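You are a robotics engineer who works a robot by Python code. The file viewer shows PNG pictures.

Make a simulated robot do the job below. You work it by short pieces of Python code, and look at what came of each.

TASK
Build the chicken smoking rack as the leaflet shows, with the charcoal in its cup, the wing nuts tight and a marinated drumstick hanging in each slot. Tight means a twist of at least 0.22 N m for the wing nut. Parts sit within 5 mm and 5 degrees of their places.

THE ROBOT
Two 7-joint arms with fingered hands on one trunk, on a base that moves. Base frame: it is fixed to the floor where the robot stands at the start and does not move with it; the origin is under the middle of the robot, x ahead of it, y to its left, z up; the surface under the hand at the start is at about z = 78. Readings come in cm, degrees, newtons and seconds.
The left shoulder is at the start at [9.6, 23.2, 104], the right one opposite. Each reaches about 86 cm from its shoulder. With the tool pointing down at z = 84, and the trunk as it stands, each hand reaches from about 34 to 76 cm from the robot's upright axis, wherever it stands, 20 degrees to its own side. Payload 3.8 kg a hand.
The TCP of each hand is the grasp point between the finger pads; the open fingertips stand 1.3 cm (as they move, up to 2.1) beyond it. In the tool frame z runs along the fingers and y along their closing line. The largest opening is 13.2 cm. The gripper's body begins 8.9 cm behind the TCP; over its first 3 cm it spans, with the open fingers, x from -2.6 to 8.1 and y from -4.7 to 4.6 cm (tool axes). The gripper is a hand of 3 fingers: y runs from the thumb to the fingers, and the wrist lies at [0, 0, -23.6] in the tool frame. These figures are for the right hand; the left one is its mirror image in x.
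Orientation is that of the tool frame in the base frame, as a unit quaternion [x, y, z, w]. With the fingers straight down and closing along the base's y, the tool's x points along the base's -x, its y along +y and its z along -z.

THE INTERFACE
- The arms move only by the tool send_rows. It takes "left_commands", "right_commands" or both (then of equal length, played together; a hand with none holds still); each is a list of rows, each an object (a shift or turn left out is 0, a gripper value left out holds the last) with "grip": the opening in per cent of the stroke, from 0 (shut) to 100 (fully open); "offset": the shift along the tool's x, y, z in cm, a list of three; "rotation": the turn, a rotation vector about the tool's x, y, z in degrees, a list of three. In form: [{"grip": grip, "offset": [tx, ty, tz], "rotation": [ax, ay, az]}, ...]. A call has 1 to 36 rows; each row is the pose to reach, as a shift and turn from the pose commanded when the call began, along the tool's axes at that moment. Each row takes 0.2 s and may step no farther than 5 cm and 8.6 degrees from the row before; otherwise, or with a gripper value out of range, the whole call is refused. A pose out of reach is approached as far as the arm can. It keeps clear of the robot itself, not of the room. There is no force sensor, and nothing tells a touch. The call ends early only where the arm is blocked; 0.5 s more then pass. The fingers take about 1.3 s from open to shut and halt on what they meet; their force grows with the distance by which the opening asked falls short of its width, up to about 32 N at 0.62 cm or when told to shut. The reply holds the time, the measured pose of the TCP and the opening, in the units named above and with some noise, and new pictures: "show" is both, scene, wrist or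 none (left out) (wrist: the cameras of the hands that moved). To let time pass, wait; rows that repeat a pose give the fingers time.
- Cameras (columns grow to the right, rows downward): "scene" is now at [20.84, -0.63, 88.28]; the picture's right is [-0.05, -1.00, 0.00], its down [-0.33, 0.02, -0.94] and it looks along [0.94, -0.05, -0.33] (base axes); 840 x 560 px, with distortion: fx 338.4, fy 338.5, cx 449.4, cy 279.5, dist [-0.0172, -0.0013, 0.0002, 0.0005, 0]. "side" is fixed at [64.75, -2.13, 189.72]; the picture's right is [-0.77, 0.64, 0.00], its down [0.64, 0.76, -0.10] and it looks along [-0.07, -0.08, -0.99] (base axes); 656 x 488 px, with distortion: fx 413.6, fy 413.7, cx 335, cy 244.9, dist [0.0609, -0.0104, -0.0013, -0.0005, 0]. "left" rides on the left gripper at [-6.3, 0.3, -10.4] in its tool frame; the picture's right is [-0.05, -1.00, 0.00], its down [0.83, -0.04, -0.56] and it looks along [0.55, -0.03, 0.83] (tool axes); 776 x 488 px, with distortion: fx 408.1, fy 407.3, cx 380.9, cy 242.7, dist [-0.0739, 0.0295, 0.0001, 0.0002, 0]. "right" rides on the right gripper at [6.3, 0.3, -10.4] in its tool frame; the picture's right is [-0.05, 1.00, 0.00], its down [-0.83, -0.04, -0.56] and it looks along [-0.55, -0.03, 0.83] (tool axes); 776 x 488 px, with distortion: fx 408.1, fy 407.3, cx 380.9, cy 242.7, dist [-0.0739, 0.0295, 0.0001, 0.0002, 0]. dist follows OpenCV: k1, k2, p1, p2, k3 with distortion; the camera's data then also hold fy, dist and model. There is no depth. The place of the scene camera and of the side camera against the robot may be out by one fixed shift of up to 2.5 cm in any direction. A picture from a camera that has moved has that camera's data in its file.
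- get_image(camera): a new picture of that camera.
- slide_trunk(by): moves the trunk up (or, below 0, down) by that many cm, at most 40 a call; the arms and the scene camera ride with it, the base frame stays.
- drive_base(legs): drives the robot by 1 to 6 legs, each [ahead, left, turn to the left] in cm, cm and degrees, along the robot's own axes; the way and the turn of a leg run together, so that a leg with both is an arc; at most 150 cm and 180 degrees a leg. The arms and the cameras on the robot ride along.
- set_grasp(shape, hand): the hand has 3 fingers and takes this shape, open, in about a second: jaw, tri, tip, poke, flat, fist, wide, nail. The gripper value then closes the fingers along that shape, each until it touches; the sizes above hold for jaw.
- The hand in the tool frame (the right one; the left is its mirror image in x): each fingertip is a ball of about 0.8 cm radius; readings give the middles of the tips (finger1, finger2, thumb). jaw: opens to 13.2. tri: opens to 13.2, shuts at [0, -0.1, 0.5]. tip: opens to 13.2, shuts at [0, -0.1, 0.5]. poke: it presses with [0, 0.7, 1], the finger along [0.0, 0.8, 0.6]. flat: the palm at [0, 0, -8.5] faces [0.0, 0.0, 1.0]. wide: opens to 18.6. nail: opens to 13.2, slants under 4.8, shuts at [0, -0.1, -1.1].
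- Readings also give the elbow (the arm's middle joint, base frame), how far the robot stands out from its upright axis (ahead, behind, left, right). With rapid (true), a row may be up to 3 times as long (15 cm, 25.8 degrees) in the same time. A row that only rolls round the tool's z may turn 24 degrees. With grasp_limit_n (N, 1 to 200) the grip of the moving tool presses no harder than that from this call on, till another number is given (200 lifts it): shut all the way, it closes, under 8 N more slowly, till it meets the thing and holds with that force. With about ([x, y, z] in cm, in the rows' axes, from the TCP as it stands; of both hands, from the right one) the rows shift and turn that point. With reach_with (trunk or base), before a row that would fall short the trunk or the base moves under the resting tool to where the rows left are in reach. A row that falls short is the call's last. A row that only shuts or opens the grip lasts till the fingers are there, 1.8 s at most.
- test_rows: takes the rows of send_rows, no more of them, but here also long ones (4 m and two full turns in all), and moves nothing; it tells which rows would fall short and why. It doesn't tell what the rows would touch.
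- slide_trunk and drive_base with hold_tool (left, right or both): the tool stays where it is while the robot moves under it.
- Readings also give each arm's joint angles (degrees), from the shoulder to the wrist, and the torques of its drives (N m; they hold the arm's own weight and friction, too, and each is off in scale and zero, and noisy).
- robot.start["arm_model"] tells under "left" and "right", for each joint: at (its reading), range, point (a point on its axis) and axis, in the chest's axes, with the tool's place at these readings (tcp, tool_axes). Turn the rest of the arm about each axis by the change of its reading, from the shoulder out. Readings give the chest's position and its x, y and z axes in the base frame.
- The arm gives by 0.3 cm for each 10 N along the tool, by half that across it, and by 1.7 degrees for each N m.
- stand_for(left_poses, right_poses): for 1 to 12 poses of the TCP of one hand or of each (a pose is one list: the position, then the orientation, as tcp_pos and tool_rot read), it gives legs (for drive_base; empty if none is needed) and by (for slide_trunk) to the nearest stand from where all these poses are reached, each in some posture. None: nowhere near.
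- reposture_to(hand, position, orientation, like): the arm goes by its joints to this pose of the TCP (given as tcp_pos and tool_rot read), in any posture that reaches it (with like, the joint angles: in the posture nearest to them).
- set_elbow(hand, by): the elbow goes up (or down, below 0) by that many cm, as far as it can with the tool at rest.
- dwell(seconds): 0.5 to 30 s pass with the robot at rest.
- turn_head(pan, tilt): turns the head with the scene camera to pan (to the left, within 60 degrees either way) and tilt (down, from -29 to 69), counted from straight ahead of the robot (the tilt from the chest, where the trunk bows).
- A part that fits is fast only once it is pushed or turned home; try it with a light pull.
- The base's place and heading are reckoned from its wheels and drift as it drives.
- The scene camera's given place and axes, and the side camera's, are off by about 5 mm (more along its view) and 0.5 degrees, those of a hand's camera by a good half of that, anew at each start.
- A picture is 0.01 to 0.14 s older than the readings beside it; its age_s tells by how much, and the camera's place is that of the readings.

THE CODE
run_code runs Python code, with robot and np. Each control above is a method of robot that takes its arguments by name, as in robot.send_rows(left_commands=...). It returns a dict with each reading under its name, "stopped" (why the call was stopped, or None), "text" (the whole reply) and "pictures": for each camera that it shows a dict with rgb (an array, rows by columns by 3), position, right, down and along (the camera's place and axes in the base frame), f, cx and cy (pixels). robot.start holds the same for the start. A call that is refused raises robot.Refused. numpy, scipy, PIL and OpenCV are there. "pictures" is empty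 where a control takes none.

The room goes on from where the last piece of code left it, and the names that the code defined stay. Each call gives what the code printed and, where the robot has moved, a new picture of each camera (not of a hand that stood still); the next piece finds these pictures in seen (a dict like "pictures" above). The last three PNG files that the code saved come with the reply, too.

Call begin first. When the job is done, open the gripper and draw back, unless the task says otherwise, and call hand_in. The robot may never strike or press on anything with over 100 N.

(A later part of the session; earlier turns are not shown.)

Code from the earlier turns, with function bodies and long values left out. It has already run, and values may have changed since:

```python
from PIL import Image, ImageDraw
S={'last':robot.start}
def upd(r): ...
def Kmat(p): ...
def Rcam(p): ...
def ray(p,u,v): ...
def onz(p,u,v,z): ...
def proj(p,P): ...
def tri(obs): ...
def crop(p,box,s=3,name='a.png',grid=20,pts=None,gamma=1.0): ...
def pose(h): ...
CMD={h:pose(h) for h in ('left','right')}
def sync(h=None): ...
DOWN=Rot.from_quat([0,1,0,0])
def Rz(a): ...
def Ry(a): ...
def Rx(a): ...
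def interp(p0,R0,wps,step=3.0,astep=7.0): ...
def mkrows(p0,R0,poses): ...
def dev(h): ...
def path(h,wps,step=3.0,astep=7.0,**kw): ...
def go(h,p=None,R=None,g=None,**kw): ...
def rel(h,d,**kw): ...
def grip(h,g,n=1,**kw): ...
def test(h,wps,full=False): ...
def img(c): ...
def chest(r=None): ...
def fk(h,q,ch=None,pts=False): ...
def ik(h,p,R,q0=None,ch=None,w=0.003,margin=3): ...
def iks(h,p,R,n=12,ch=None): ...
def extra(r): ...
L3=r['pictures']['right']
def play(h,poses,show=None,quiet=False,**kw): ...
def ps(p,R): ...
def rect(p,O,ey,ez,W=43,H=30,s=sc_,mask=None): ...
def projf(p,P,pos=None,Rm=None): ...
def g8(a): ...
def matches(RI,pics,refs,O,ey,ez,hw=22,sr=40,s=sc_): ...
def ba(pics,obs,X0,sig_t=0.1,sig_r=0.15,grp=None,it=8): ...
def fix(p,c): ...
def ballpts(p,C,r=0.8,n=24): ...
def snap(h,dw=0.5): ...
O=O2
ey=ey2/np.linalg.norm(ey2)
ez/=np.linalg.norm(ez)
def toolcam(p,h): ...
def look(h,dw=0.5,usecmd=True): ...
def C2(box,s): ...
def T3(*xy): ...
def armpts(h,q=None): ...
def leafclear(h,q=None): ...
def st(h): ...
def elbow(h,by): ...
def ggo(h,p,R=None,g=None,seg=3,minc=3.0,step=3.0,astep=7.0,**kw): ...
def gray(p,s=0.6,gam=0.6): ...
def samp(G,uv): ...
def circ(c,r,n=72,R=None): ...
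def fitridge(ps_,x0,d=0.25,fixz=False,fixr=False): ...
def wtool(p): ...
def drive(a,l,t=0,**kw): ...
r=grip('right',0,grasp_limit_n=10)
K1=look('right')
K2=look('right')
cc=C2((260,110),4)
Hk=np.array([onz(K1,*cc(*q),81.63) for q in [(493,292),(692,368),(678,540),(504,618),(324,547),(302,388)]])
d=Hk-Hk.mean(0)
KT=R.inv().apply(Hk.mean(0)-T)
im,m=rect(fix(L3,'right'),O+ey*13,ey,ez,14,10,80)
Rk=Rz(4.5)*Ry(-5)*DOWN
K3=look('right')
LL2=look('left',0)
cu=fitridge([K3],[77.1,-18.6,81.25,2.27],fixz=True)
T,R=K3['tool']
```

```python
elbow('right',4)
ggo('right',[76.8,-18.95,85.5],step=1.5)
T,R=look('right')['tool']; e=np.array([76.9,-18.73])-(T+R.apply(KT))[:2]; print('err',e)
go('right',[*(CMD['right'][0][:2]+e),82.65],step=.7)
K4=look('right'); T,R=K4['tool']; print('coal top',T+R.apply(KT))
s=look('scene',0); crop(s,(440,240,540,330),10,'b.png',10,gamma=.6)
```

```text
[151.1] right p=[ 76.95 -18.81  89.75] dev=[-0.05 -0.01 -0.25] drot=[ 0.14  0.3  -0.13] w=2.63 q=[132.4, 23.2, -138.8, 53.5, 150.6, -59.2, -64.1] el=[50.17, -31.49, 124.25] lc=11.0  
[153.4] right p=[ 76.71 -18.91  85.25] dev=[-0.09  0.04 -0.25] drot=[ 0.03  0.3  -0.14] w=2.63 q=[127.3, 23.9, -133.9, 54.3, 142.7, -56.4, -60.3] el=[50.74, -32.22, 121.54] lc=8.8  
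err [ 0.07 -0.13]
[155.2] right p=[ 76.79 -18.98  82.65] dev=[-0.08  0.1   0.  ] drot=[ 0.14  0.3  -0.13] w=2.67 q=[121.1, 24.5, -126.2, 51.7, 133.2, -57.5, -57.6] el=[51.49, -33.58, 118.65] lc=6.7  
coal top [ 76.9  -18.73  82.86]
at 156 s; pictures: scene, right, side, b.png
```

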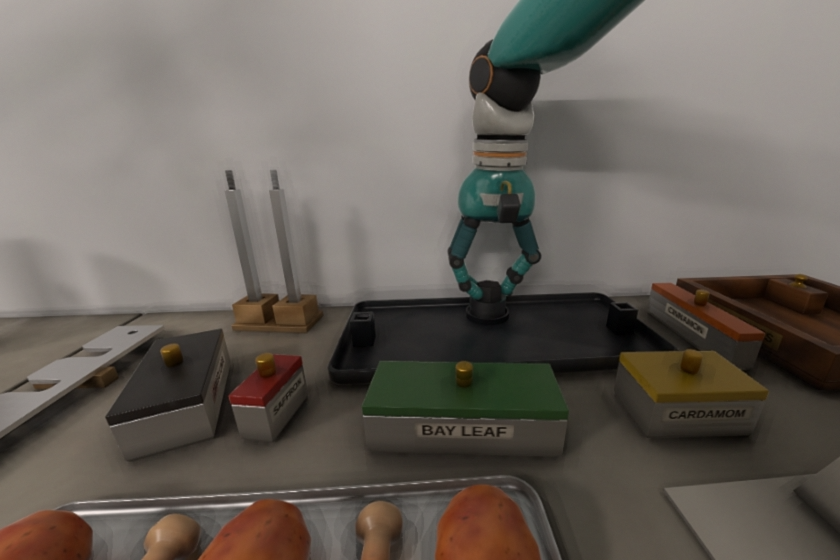

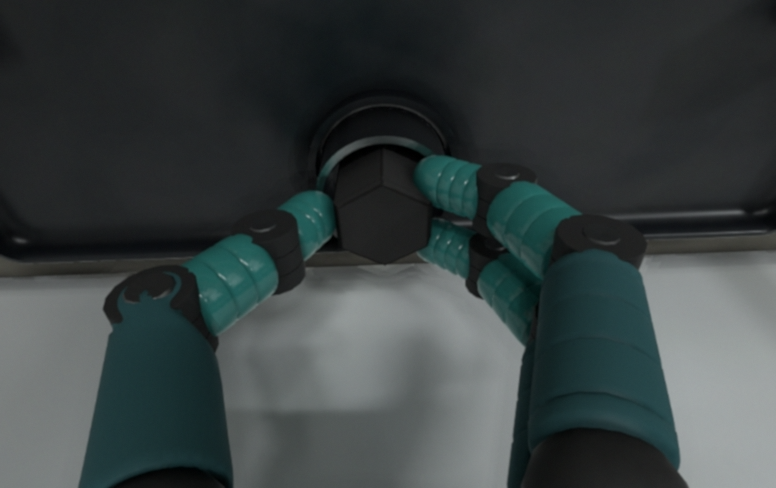

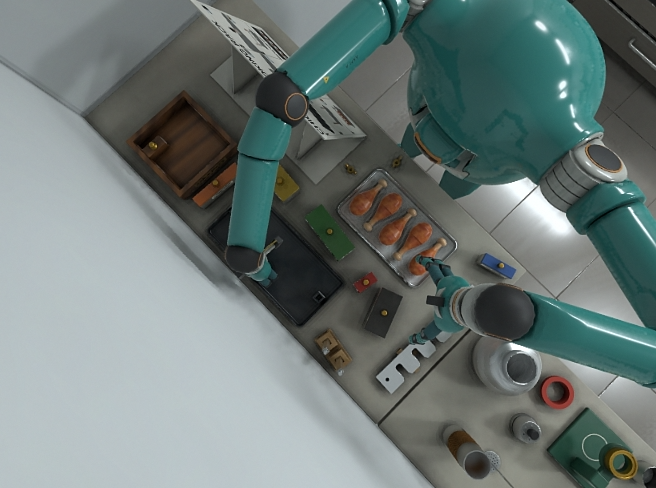

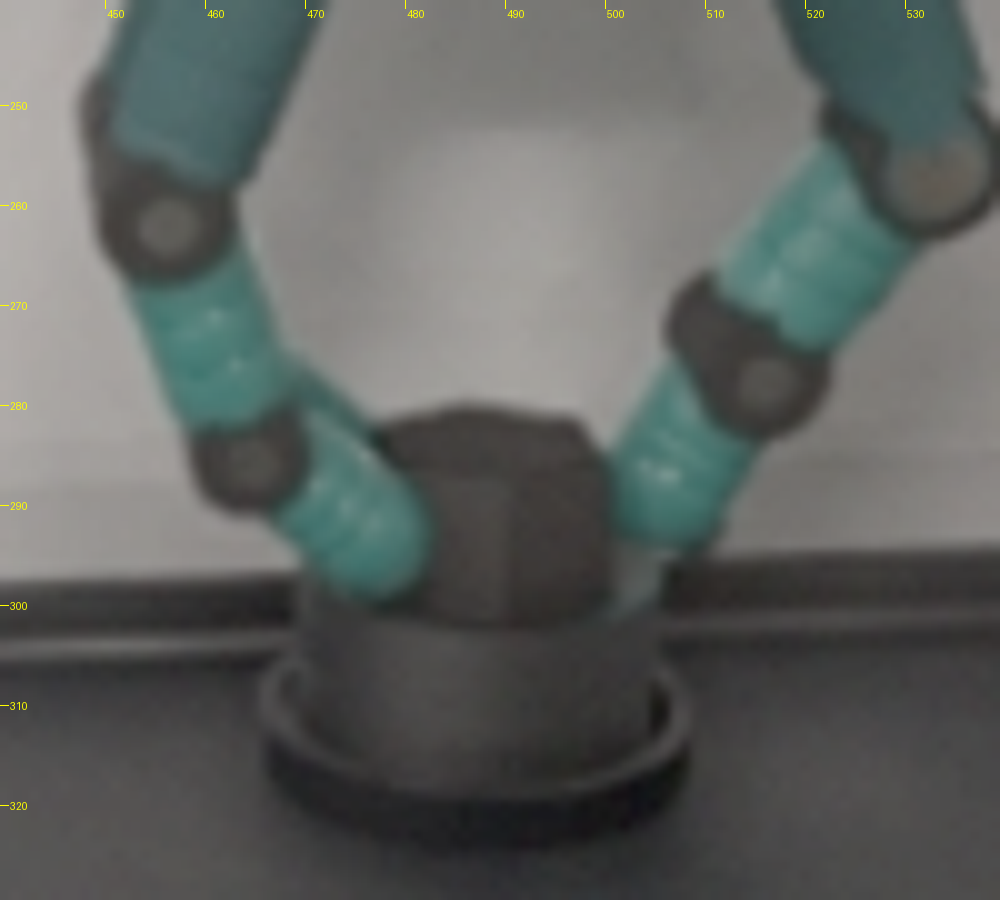

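```python
grip('right',26); grip('right',34,quiet=True)
ggo('right',[76.6,-19,87],step=1.5)
K5=look('right'); crop(K5,(280,50,480,240),5,'a.png',10,gamma=.5)
ggo('right',[70,-20,96],step=2.5); K6=look('right'); crop(K6,(310,70,470,220),6,'b.png',10,gamma=.5)
```

```text
[157.0] right p=[ 76.83 -19.12  82.71] dev=[-0.04 -0.04  0.06] drot=[ 0.14  0.3  -0.13] w=3.15 q=[121.1, 24.6, -126.2, 51.7, 133.2, -57.5, -57.7] el=[51.49, -33.58, 118.65] lc=6.7  
[158.9] right p=[ 76.54 -19.02  87.05] dev=[-0.06 -0.02  0.05] drot=[ 0.15  0.19 -0.13] w=4.46 q=[124.9, 28.5, -121.7, 55.9, 129.3, -61.7, -54.9] el=[51.22, -34.78, 120.95] lc=8.5  
[161.3] right p=[ 69.74 -20.21  96.05] dev=[-0.26 -0.21  0.05] drot=[ 0.04  0.07 -0.14] w=4.46 q=[139.7, 41.0, -122.0, 80.7, 127.8, -61.9, -44.6] el=[47.71, -39.72, 130.14] lc=15.7
at 162 s; pictures: scene, right, side, a.png, b.png
```

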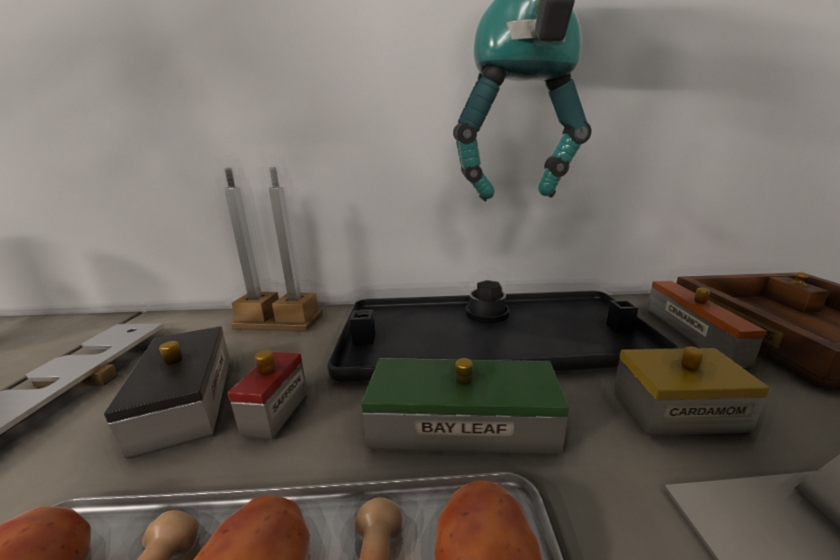

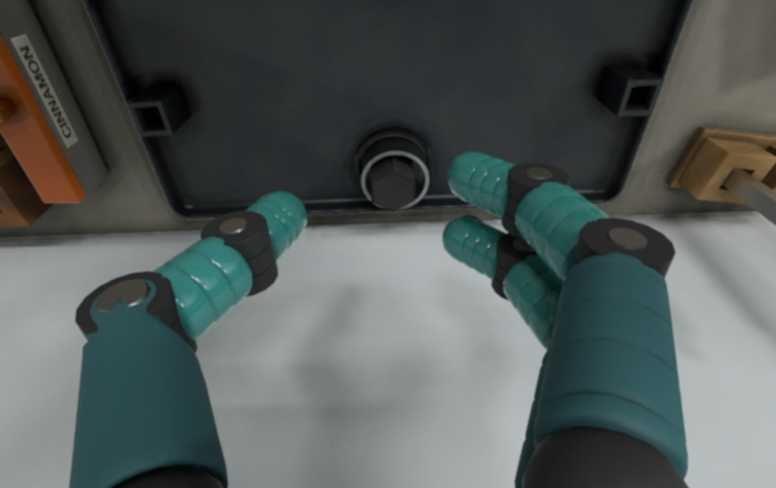

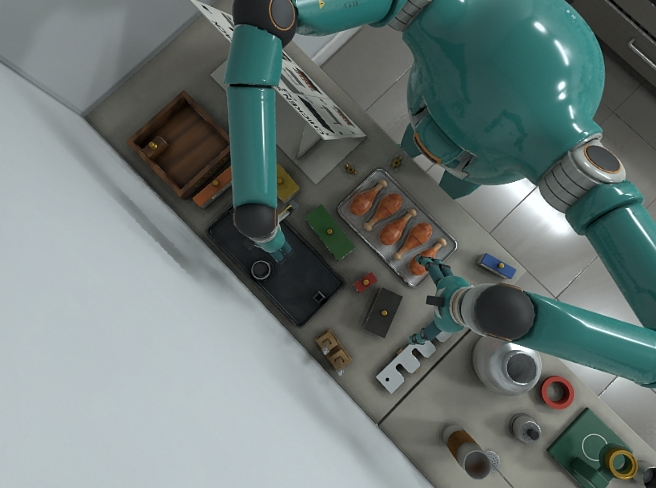

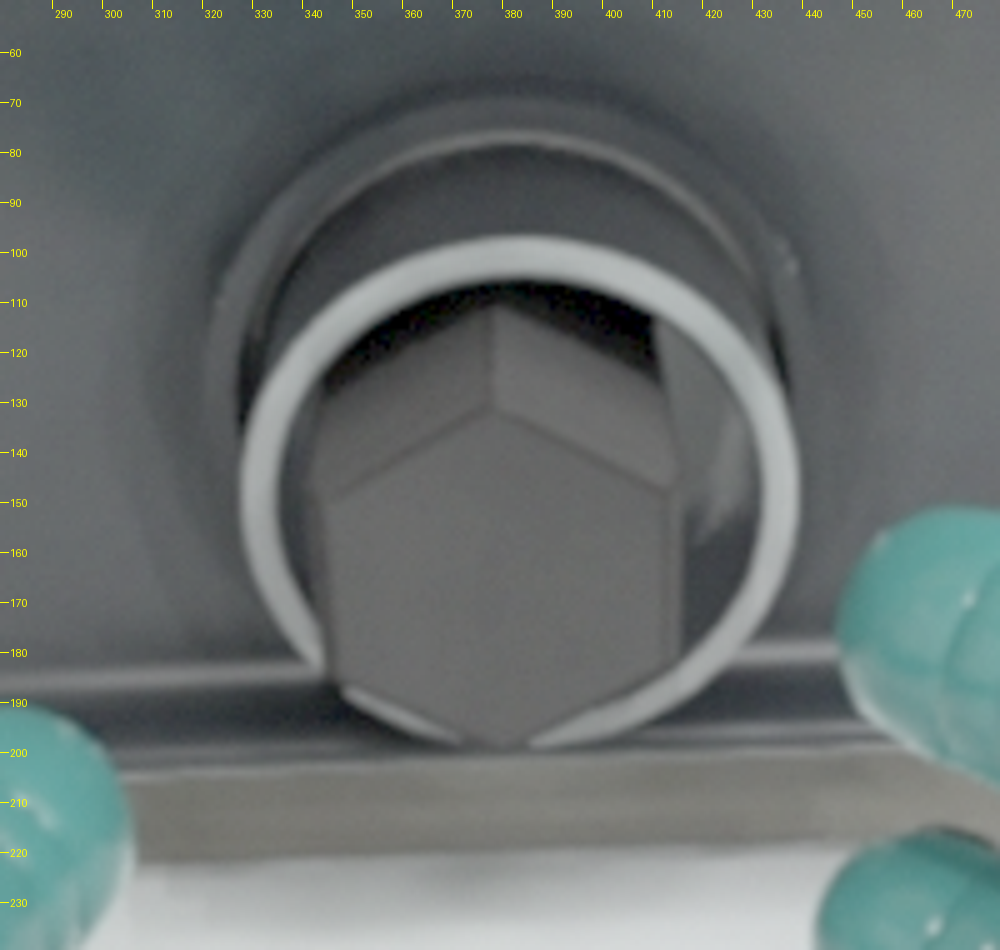

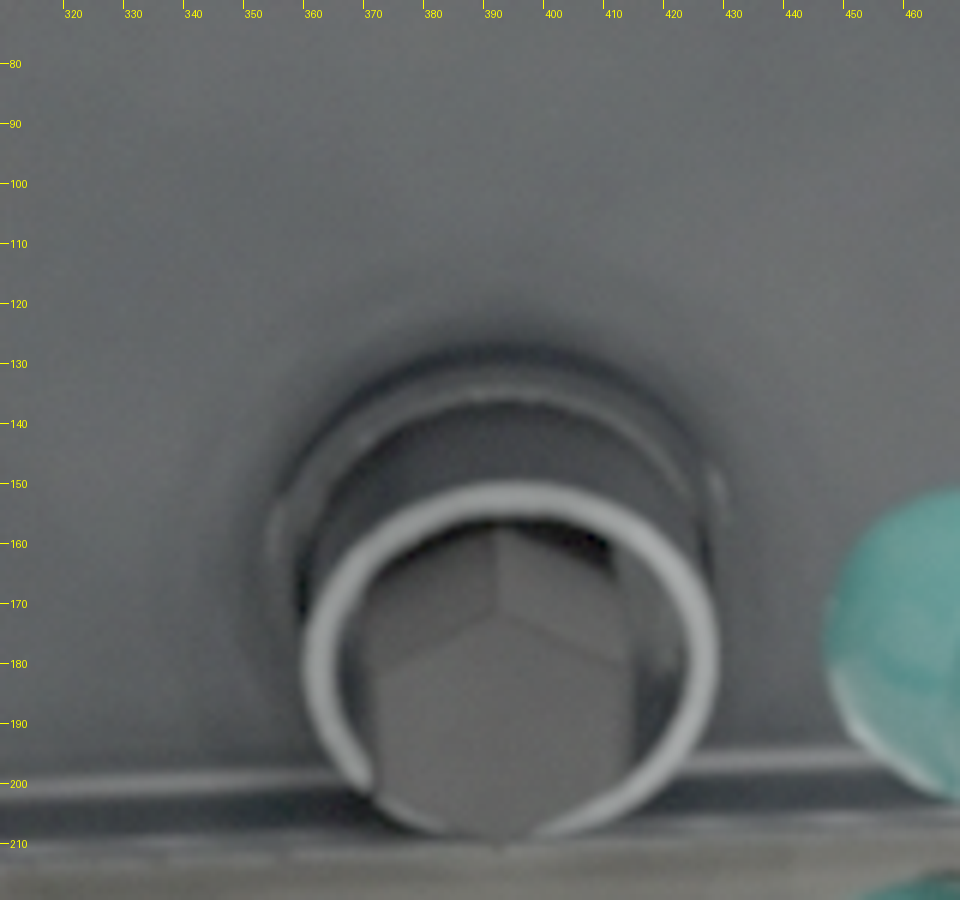

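```python
grip('right',70,quiet=True)
def shot(p,P,r=40,s=10,name='a.png',gamma=.5,pts=None,grid=10):
    u,v=proj(p,P); box=(int(u-r),int(v-r),int(u+r),int(v+r)); crop(p,box,s,name,grid,pts if pts is None else projf(p,pts),gamma); return C2(box,s)
ggo('right',[71,-33,96],Rz(4)*Ry(-3)*DOWN); SR0=look('right')
ggo('right',[73,-35.4,86.5],Rz(4)*Ry(-5)*DOWN); SR1=look('right')
ggo('right',[64.5,-31.5,88],Rz(-30)*Ry(-5)*DOWN); SR2=look('right')
P=[72.3,-35.4,81.7]
cs=[shot(p,P,45,10,n+'.png') for p,n in zip((SR0,SR1,SR2),'abc')]
```

```text
[164.8] right p=[ 71.03 -32.93  95.83] dev=[ 0.03  0.07 -0.17] drot=[0.35 0.03 0.14] w=9.04 q=[135.2, 56.4, -121.9, 82.0, 123.6, -65.8, -56.5] el=[45.53, -48.61, 128.74] lc=15.7  
[167.0] right p=[ 73.01 -35.37  86.34] dev=[ 0.01  0.03 -0.16] drot=[0.27 0.3  0.14] w=9.04 q=[124.6, 54.3, -123.0, 78.8, 118.7, -55.5, -57.8] el=[48.02, -48.67, 123.49] lc=11.3  
[169.3] right p=[ 64.32 -31.62  88.11] dev=[-0.18 -0.12  0.11] drot=[-0.1  -0.08 -0.05] w=9.04 q=[134.3, 57.4, -125.8, 102.5, 108.9, -54.1, -1.9] el=[45.82, -49.09, 127.72] lc=11.1
at 170 s; pictures: scene, right, side, a.png, b.png, c.png
```

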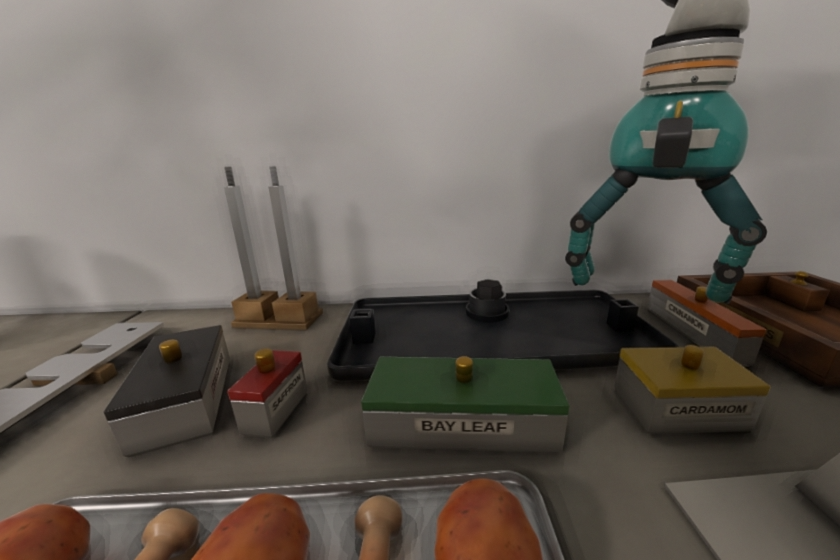

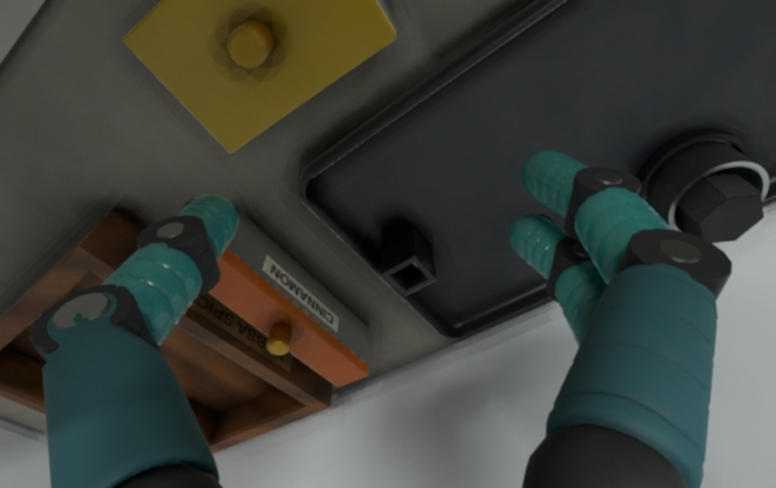

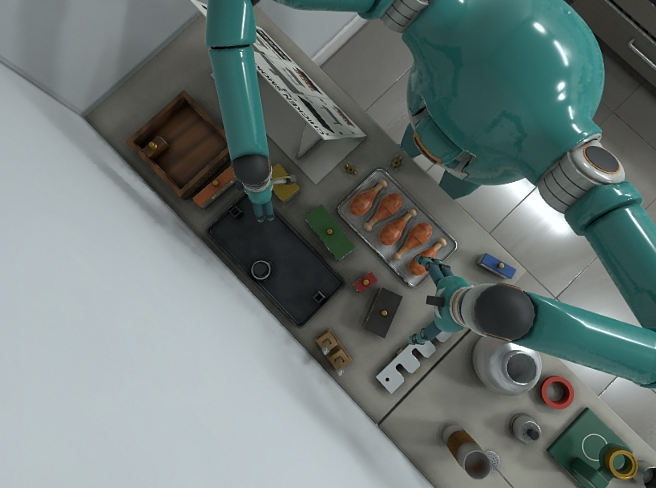

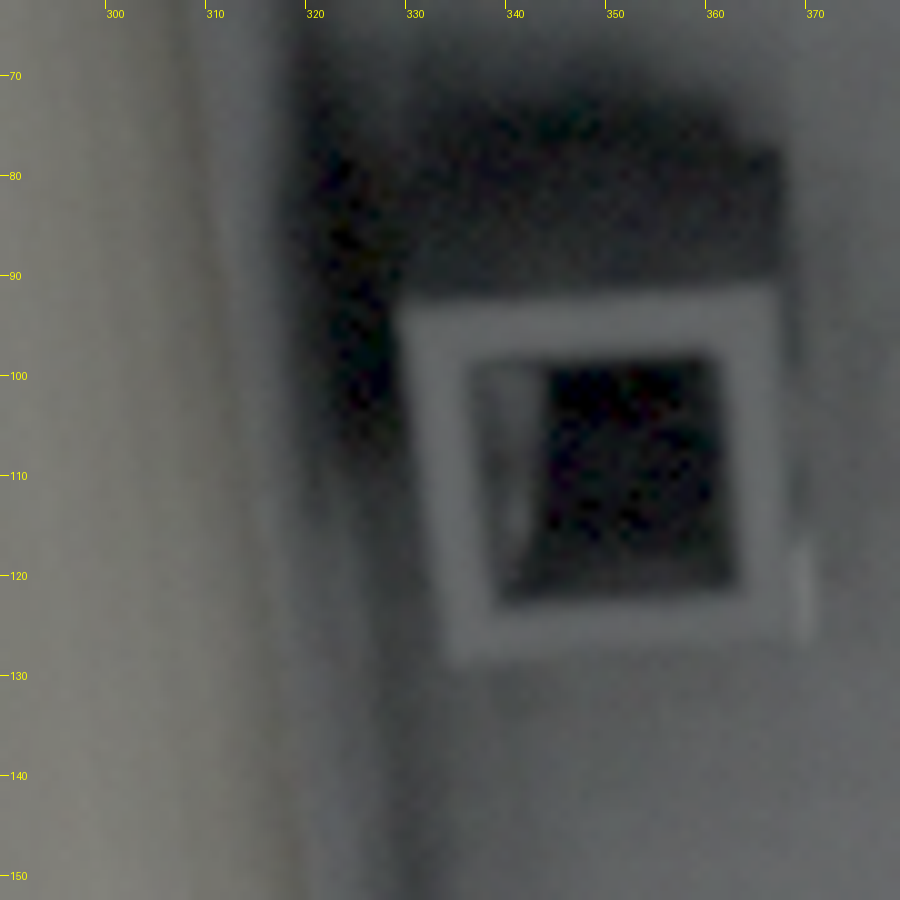

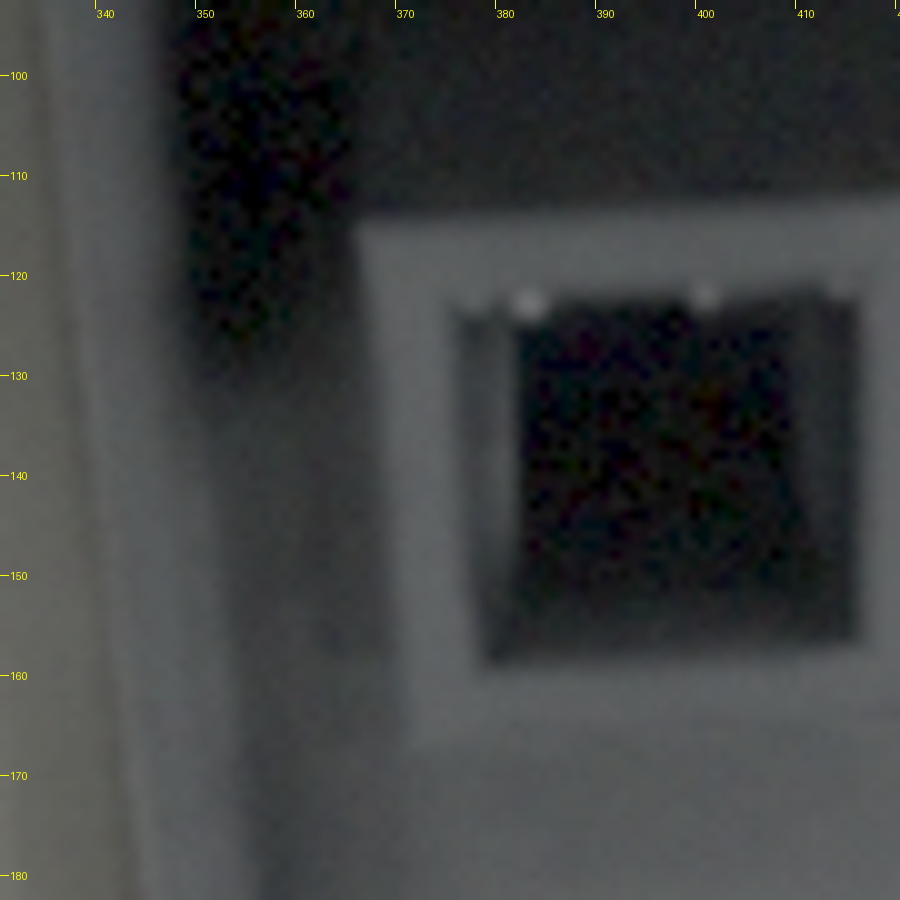

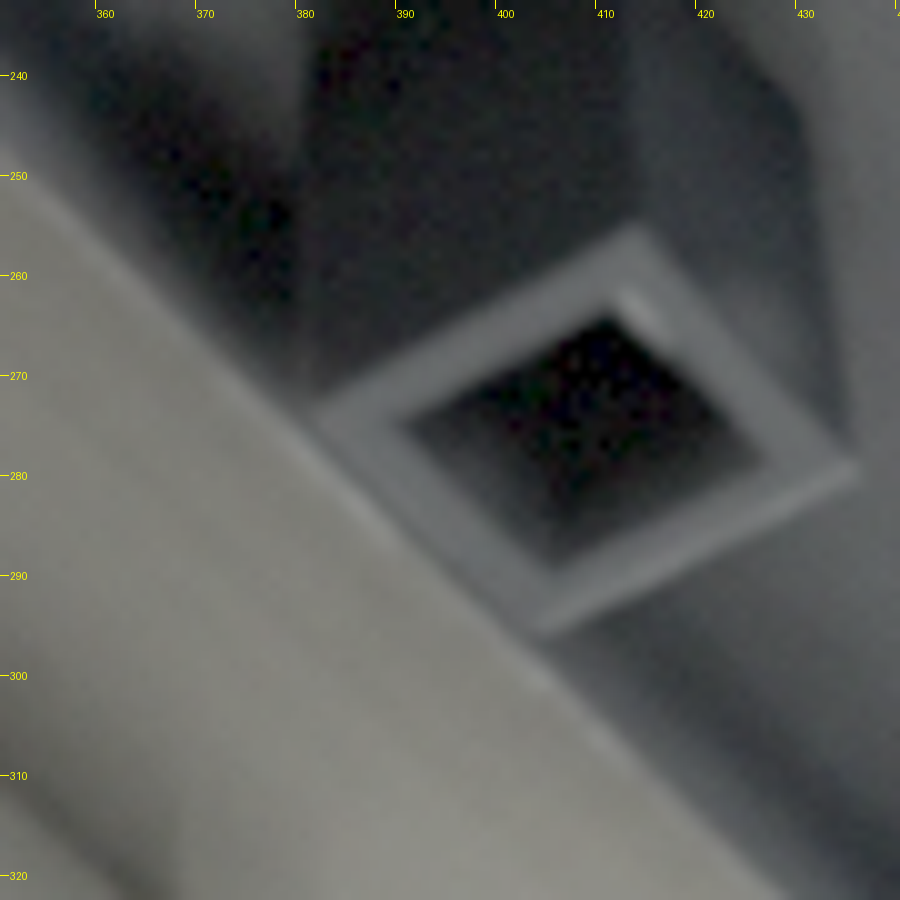

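```python
pts=[[(465,358),(718,350),(746,594),(497,610)],[(447,300),(862,290),(864,647),(482,668)],[(392,425),(613,300),(772,462),(552,578)]]
Q=np.array([tri([(p,*c(*q[k])) for p,c,q in zip((SR0,SR1,SR2),cs,pts)])[0] for k in range(4)]); print(Q,Q.mean(0),np.linalg.norm(Q-np.roll(Q,1,0),axis=1))
for p,c,q in zip((SR0,SR1,SR2),cs,pts):
    W=np.array([onz(p,*c(*a),Q[:,2].mean()) for a in q]); d=W-W.mean(0); print(W.mean(0),np.linalg.norm(W-np.roll(W,1,0),axis=1),((np.degrees(np.arctan2(d[:,1],d[:,0]))-45+45)%90-45).mean())
SOR=Q.mean(0)
go('left',[48,20,114],quiet=True)
ggo('right',[66,-20,94],Rz(0)*Ry(-8)*DOWN)
ggo('right',[68,-8,95],Rz(10)*Ry(-10)*DOWN,50); SL0=look('right')
ggo('right',[69,-5,87],Rz(10)*Ry(-10)*DOWN); SL1=look('right')
ggo('right',[63,-9,88],Rz(40)*Ry(-10)*DOWN); SL2=look('right')
P=[69.9,-3.7,81.7]
cs=[shot(p,P,45,10,n+'.png') for p,n in zip((SL0,SL1,SL2),'abc')]
```

```text
[[ 71.58 -35.41  81.97]
 [ 71.48 -33.87  81.96]
 [ 73.   -33.71  81.98]
 [ 73.15 -35.26  81.96]] [ 72.3  -34.56  81.97] [1.57 1.54 1.53 1.55]
[ 72.34 -34.49  81.97] [1.59 1.53 1.53 1.56] 4.961148179286845
[ 72.26 -34.61  81.97] [1.57 1.58 1.51 1.54] 4.727466188746654
[ 72.32 -34.59  81.97] [1.55 1.52 1.57 1.53] 5.242586265983313
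[173.7] right p=[ 65.91 -20.07  93.6 ] dev=[-0.09 -0.07 -0.4 ] drot=[ 0.13  0.09 -0.22] w=9.04 q=[135.3, 47.1, -113.1, 95.4, 111.0, -61.1, -23.7] el=[47.73, -43.06, 128.5] lc=14.8  
[176.4] right p=[67.84 -8.04 94.92] dev=[-0.16 -0.04 -0.08] drot=[0.13 0.22 0.15] w=6.57 q=[134.7, 29.2, -107.9, 77.1, 115.0, -64.0, -32.6] el=[49.23, -33.49, 127.13] lc=13.1  
[178.1] right p=[68.77 -5.03 87.09] dev=[-0.23 -0.03  0.09] drot=[0.14 0.1  0.15] w=6.57 q=[126.4, 20.0, -109.5, 68.6, 110.9, -59.3, -31.5] el=[50.21, -29.85, 121.54] lc=9.0  
[180.4] right p=[62.81 -8.99 87.92] dev=[-0.19  0.01 -0.08] drot=[ 0.31 -0.15  0.19] w=6.57 q=[128.0, 34.0, -107.6, 92.7, 104.5, -53.7, -50.9] el=[50.58, -36.99, 124.35] lc=11.1
at 181 s; pictures: scene, right, left, side, a.png, b.png, c.png
```

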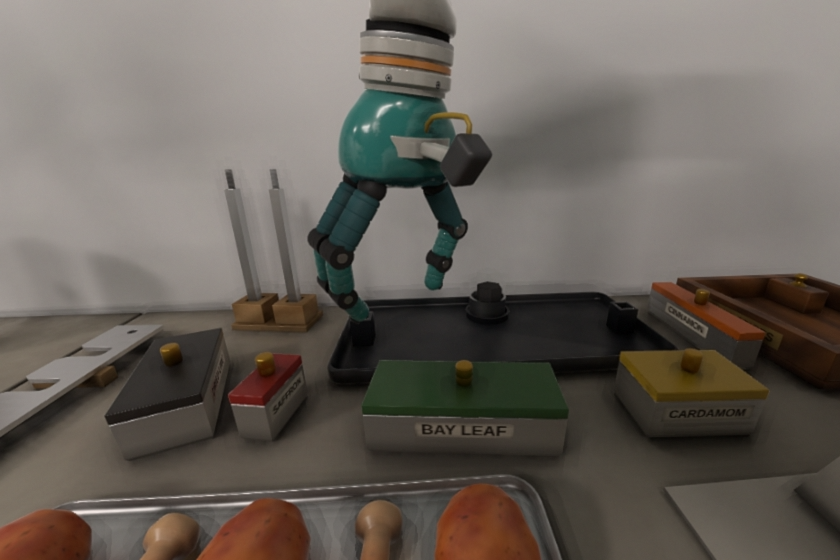

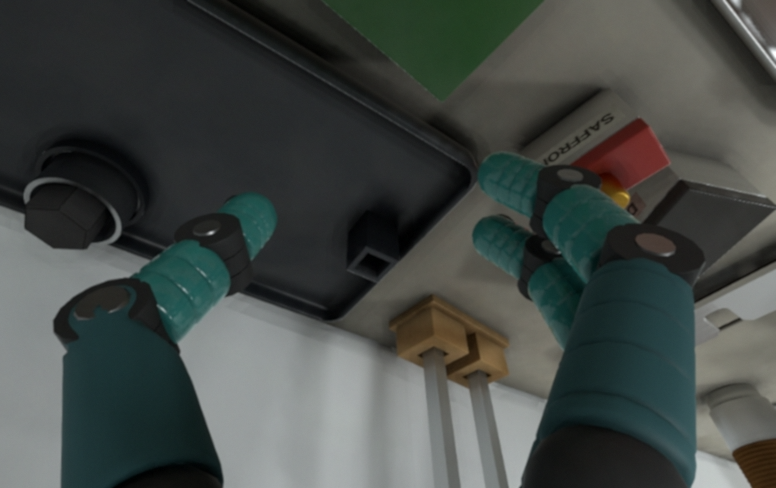

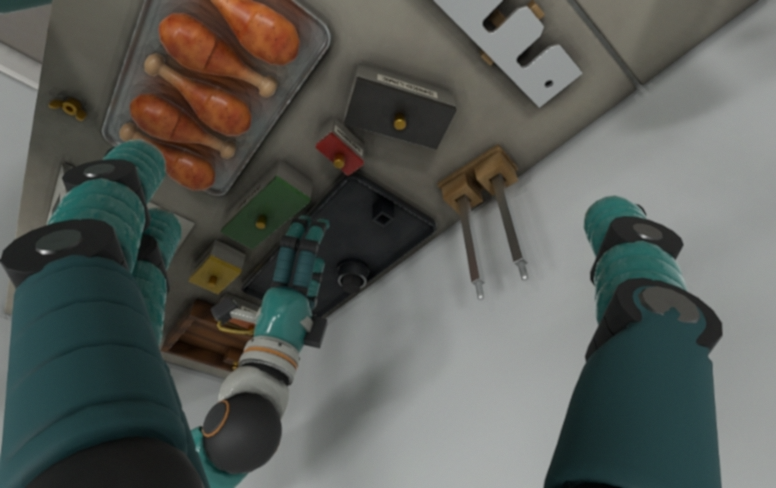

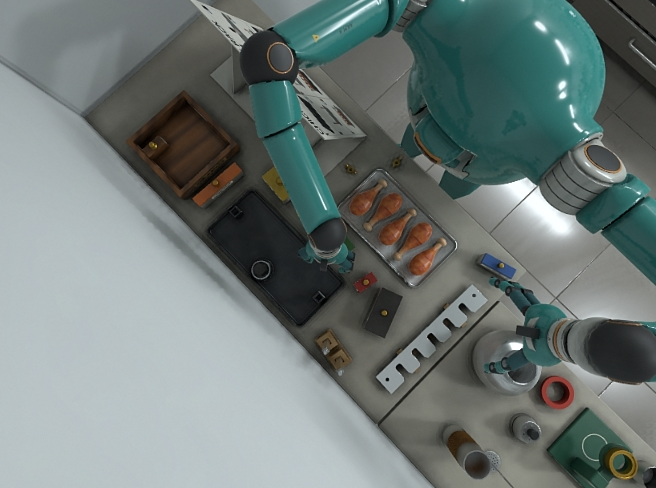

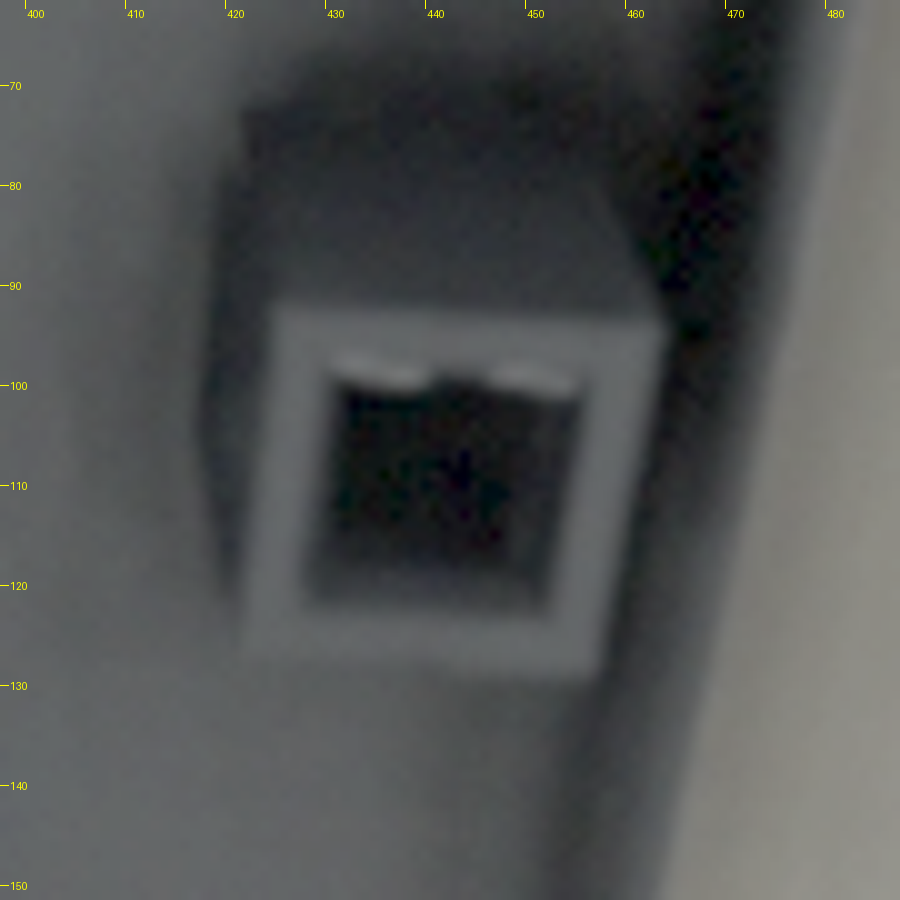

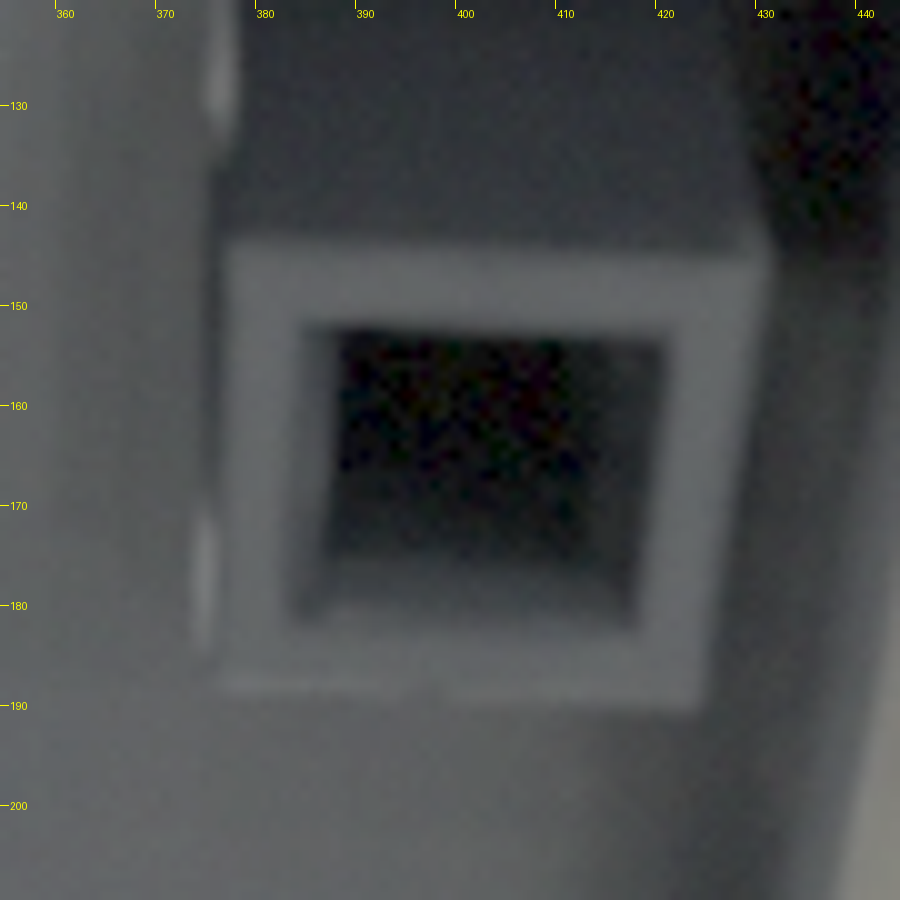

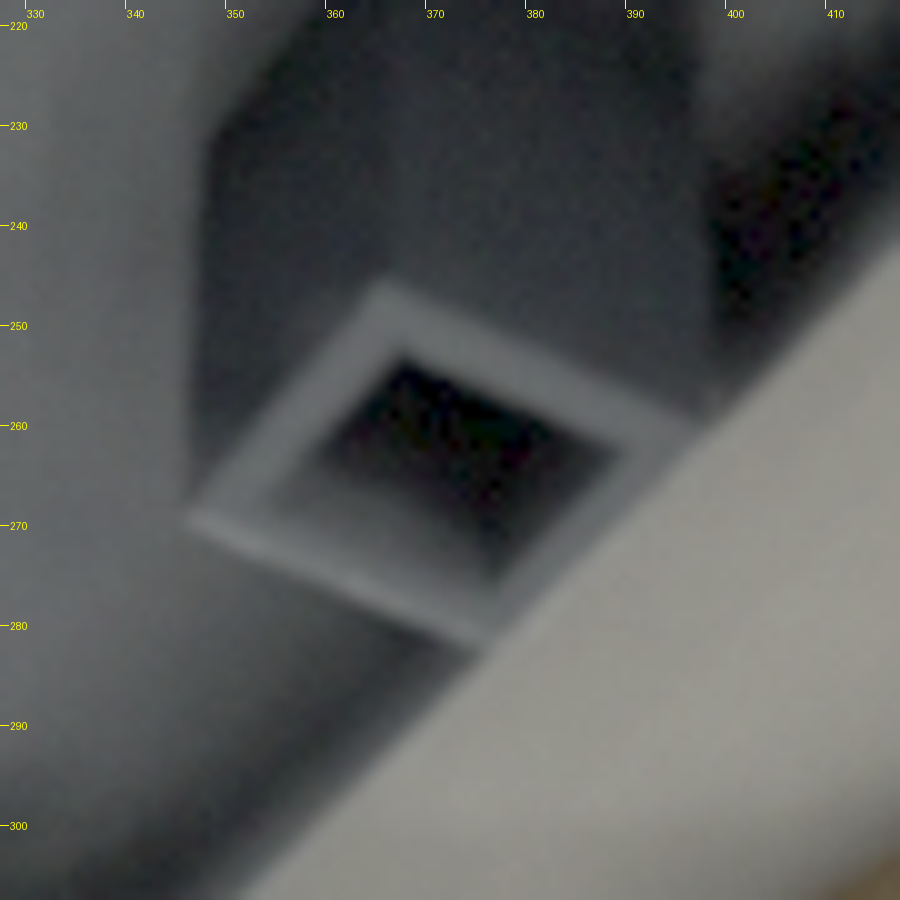

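```python
pts=[[(330,372),(590,385),(550,622),(298,608)],[(300,322),(675,337),(638,637),(280,622)],[(402,345),(632,450),(490,602),(255,503)]]
Q=np.array([tri([(p,*c(*q[k])) for p,c,q in zip((SL0,SL1,SL2),cs,pts)])[0] for k in range(4)]); print(Q.mean(0),np.linalg.norm(Q-np.roll(Q,1,0),axis=1))
for p,c,q in zip((SL0,SL1,SL2),cs,pts):
    W=np.array([onz(p,*c(*a),81.97) for a in q]); print(W.mean(0))
SOL=Q.mean(0); d=SOL-SOR; print(np.linalg.norm(d),np.degrees(np.arctan2(-d[0],d[1])))
ggo('right',[60,-22,104],Rz(10)*Ry(-10)*DOWN); ggo('right',[58,-48,112],Rz(20)*Ry(-10)*DOWN)
def ori(h,yaw,down,roll=0):
    return Rz(yaw)*Ry(-(90-down))*Rz(roll+(180 if h=='left' else 0))*DOWN
for p,R in (([60,8,100],ori('left',-4,20)),([75.7,6.3,89],ori('left',-4,20)),([72.3,-34.6,93],ori('left',-85.3,20)),([69.8,-3.6,93],ori('left',4.7,20))):
    print(p)
    for q,e in iks('left',p,R,8): print('  ',q,e)
```

```text
[70.16 -3.63 81.59] [1.58 1.59 1.56 1.61]
[70.05 -3.78 81.97]
[69.85 -3.67 81.97]
[69.83 -3.83 81.97]
31.00335831771863 3.9623256991654294
[183.6] right p=[ 59.72 -21.83 103.98] dev=[-0.28  0.17 -0.02] drot=[0.39 0.01 0.06] w=6.57 q=[148.0, 59.3, -109.7, 109.0, 116.1, -67.8, -30.6] el=[42.07, -48.17, 134.34] lc=19.6  
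[187.5] right p=[ 57.93 -48.12 112.03] dev=[-0.07 -0.12  0.03] drot=[ 0.33  0.15 -0.19] w=6.57 q=[150.3, 97.5, -107.2, 104.3, 114.3, -92.0, -75.2] el=[29.08, -64.02, 127.94] lc=22.8  
[60, 8, 100]
[75.7, 6.3, 89]
   [ 45.71  47.13 -33.14 115.34  -3.64 -60.57 -29.3 ] [34.9  30.65 91.85]
   [ 83.38  66.56 -85.46 116.56  -4.82 -63.53  14.83] [ 42.64  33.11 108.83]
   [ 36.46  24.66 -12.3  114.78  -2.91 -59.01 -59.5 ] [30.65 21.8  83.83]
   [ 45.31  46.55 -32.44 115.32  -3.61 -60.53 -30.16] [34.76 30.47 91.57]
   [ 36.34  24.09 -11.87 114.77  -2.9  -58.99 -60.21] [30.57 21.53 83.69]
   [ 38.75  33.14 -19.13 114.93  -3.23 -59.54 -48.52] [32.01 25.53 86.2 ]
[72.3, -34.6, 93]
   [ 91.19  20.85 -63.02  57.2  -51.11  35.89  24.71] [ 50.44   9.6  103.46]
   [ 94.41  22.35 -70.3   57.34 -40.32  32.98  19.86] [ 50.92   9.8  105.12]
   [106.21  23.91 -95.44  57.45   4.52  28.72  -5.48] [ 51.84   8.81 110.8 ]
   [101.42  23.95 -85.37  57.45 -14.43  29.19   5.75] [ 51.61   9.5  108.57]
   [  79.75  -20.     30.76   56.64   36.51  -81.54 -161.68] [41.68 -5.93 96.37]
   [ 89.15  19.64 -58.21  57.15 -57.72  38.05  27.29] [ 50.08   9.36 102.39]
[69.8, -3.6, 93]
   [ 48.91  21.94 -36.02 122.19 -22.8  -88.67 -38.17] [36.56 17.81 85.84]
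   [ 99.65  47.95 -94.02 123.55   8.99 -96.54  22.76] [ 49.66  22.6  111.38]
   [ 35.59  -6.1  -17.46 121.4  146.06  72.35 112.07] [27.54  4.88 81.49]
   [ 31.93 -20.   -10.   121.15 143.75  63.47  98.57] [24.24 -1.78 82.83]
   [ 35.97  -4.96 -18.08 121.42 -33.63 -73.06 -66.83] [27.85  5.43 81.47]
   [ 56.96  31.7  -45.73 122.6  -16.37 -93.35 -25.22] [40.33 21.47 90.2 ]
   [ 38.24   1.31 -21.67 121.56 -31.85 -76.95 -60.61] [29.65  8.46 81.65]
   [ 39.64   4.77 -23.75 121.65 -30.68 -79.04 -57.12] [30.7  10.12 81.96]
at 187 s; pictures: scene, right, side
```

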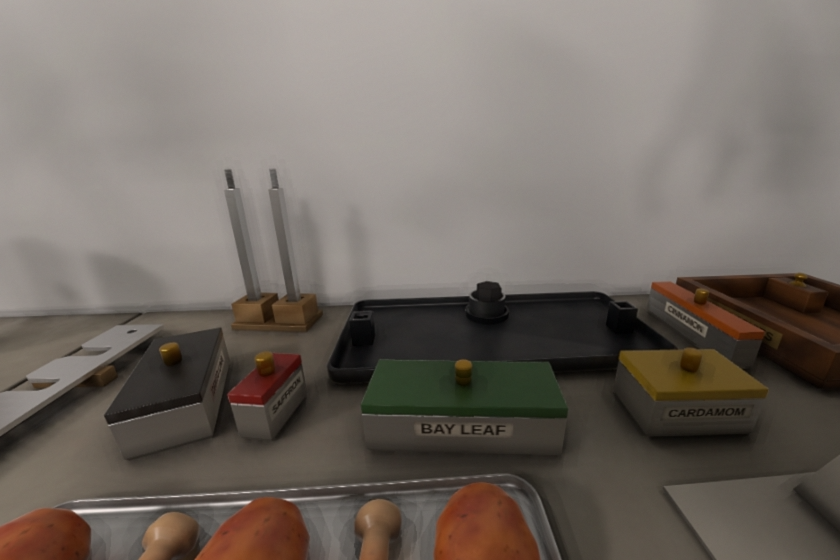

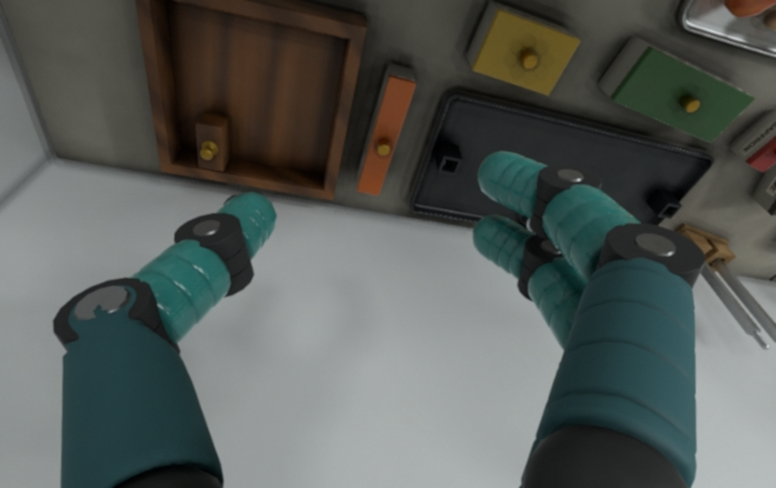

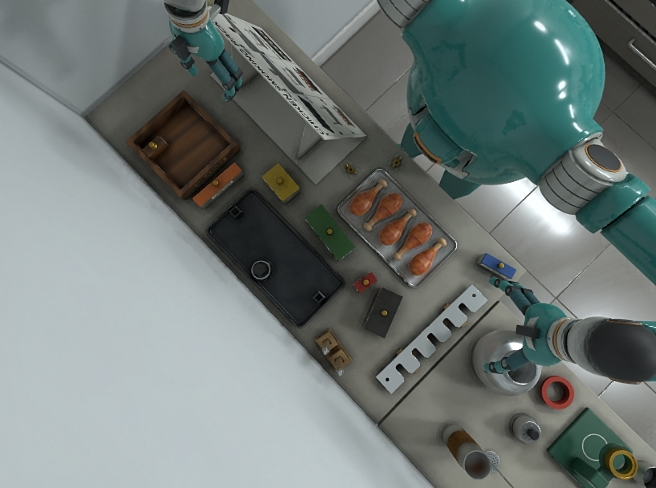

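```python
SOL=np.array([69.97,-3.7,81.85]); SOR=np.array([72.36,-34.57,81.85])
p=[64,12,104]; R=ori('left',-8,42)
q,e=ik('left',p,R,[120,70,-100,120,20,-70,0]); print(q,e,armpts('left',q))
q0=np.array(S['last']['left_joint angles']); print(q0)
for t in np.linspace(0,1,9): print(fk('left',q0+(q-q0)*t)[0])
def repo(h,p,R,like):
    r=upd(robot.reposture_to(hand=h,position=[float(x) for x in p],orientation=[float(x) for x in R.as_quat()],like=[float(x) for x in like])); CMD[h]=(np.array(p,float),R); st(h); return r
```

```text
[126.27  98.31 -98.11 137.83  59.25 -56.73 -17.16] 0.003184673885485722 (array([ 19.54,  10.46, 114.21]), array([ 30.44,  39.17, 124.5 ]), array([ 46.61,  14.45, 119.81]))
[140.1 112.6 -83.3 120.5 -55.9  97.7  83.5]
[ 47.79  20.09 113.96]
[ 48.1   10.29 115.26]
[ 48.49   2.59 119.07]
[ 50.63  -1.97 123.73]
[ 55.06  -3.23 126.88]
[ 60.79  -1.67 126.45]
[ 65.64   1.9  121.61]
[ 67.2    6.68 113.3 ]
[ 64.  12. 104.]
at 187 s; pictures: none, as the robot has not moved
```

```python
repo('left',p,R,q)
grip('left',26,quiet=True)
go('left',[67,9,97],ori('left',-6,28)); PA0=look('left')
go('left',[69,6.8,90],ori('left',-4,20)); PA1=look('left')
crop(PA0,(250,0,550,440),2.6,'a.png'); crop(PA1,(250,0,550,488),2.6,'b.png')
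```

```text
[191.7] left p=[ 64.02  12.07 103.98] dev=[ 0.02  0.07 -0.02] drot=[ 0.02 -0.3  -0.27] w=13.21 q=[130.2, 98.5, -101.4, 138.2, 59.4, -56.5, -17.0] el=[30.26, 39.13, 124.63] lc=40.6  
[195.3] left p=[67.07  8.89 97.14] dev=[ 0.07 -0.11  0.14] drot=[ 0.13 -0.13  0.2 ] w=3.4 q=[110.6, 85.2, -102.8, 139.8, 15.0, -63.8, 14.2] el=[37.77, 37.0, 120.44] lc=34.8  
[196.8] left p=[69.12  6.77 90.1 ] dev=[ 0.12 -0.03  0.1 ] drot=[-0.06  0.05 -0.1 ] w=3.4 q=[95.6, 71.3, -103.2, 131.5, -7.7, -74.4, 25.3] el=[42.9, 33.98, 113.68] lc=32.6
at 197 s; pictures: scene, left, side, a.png, b.png
```

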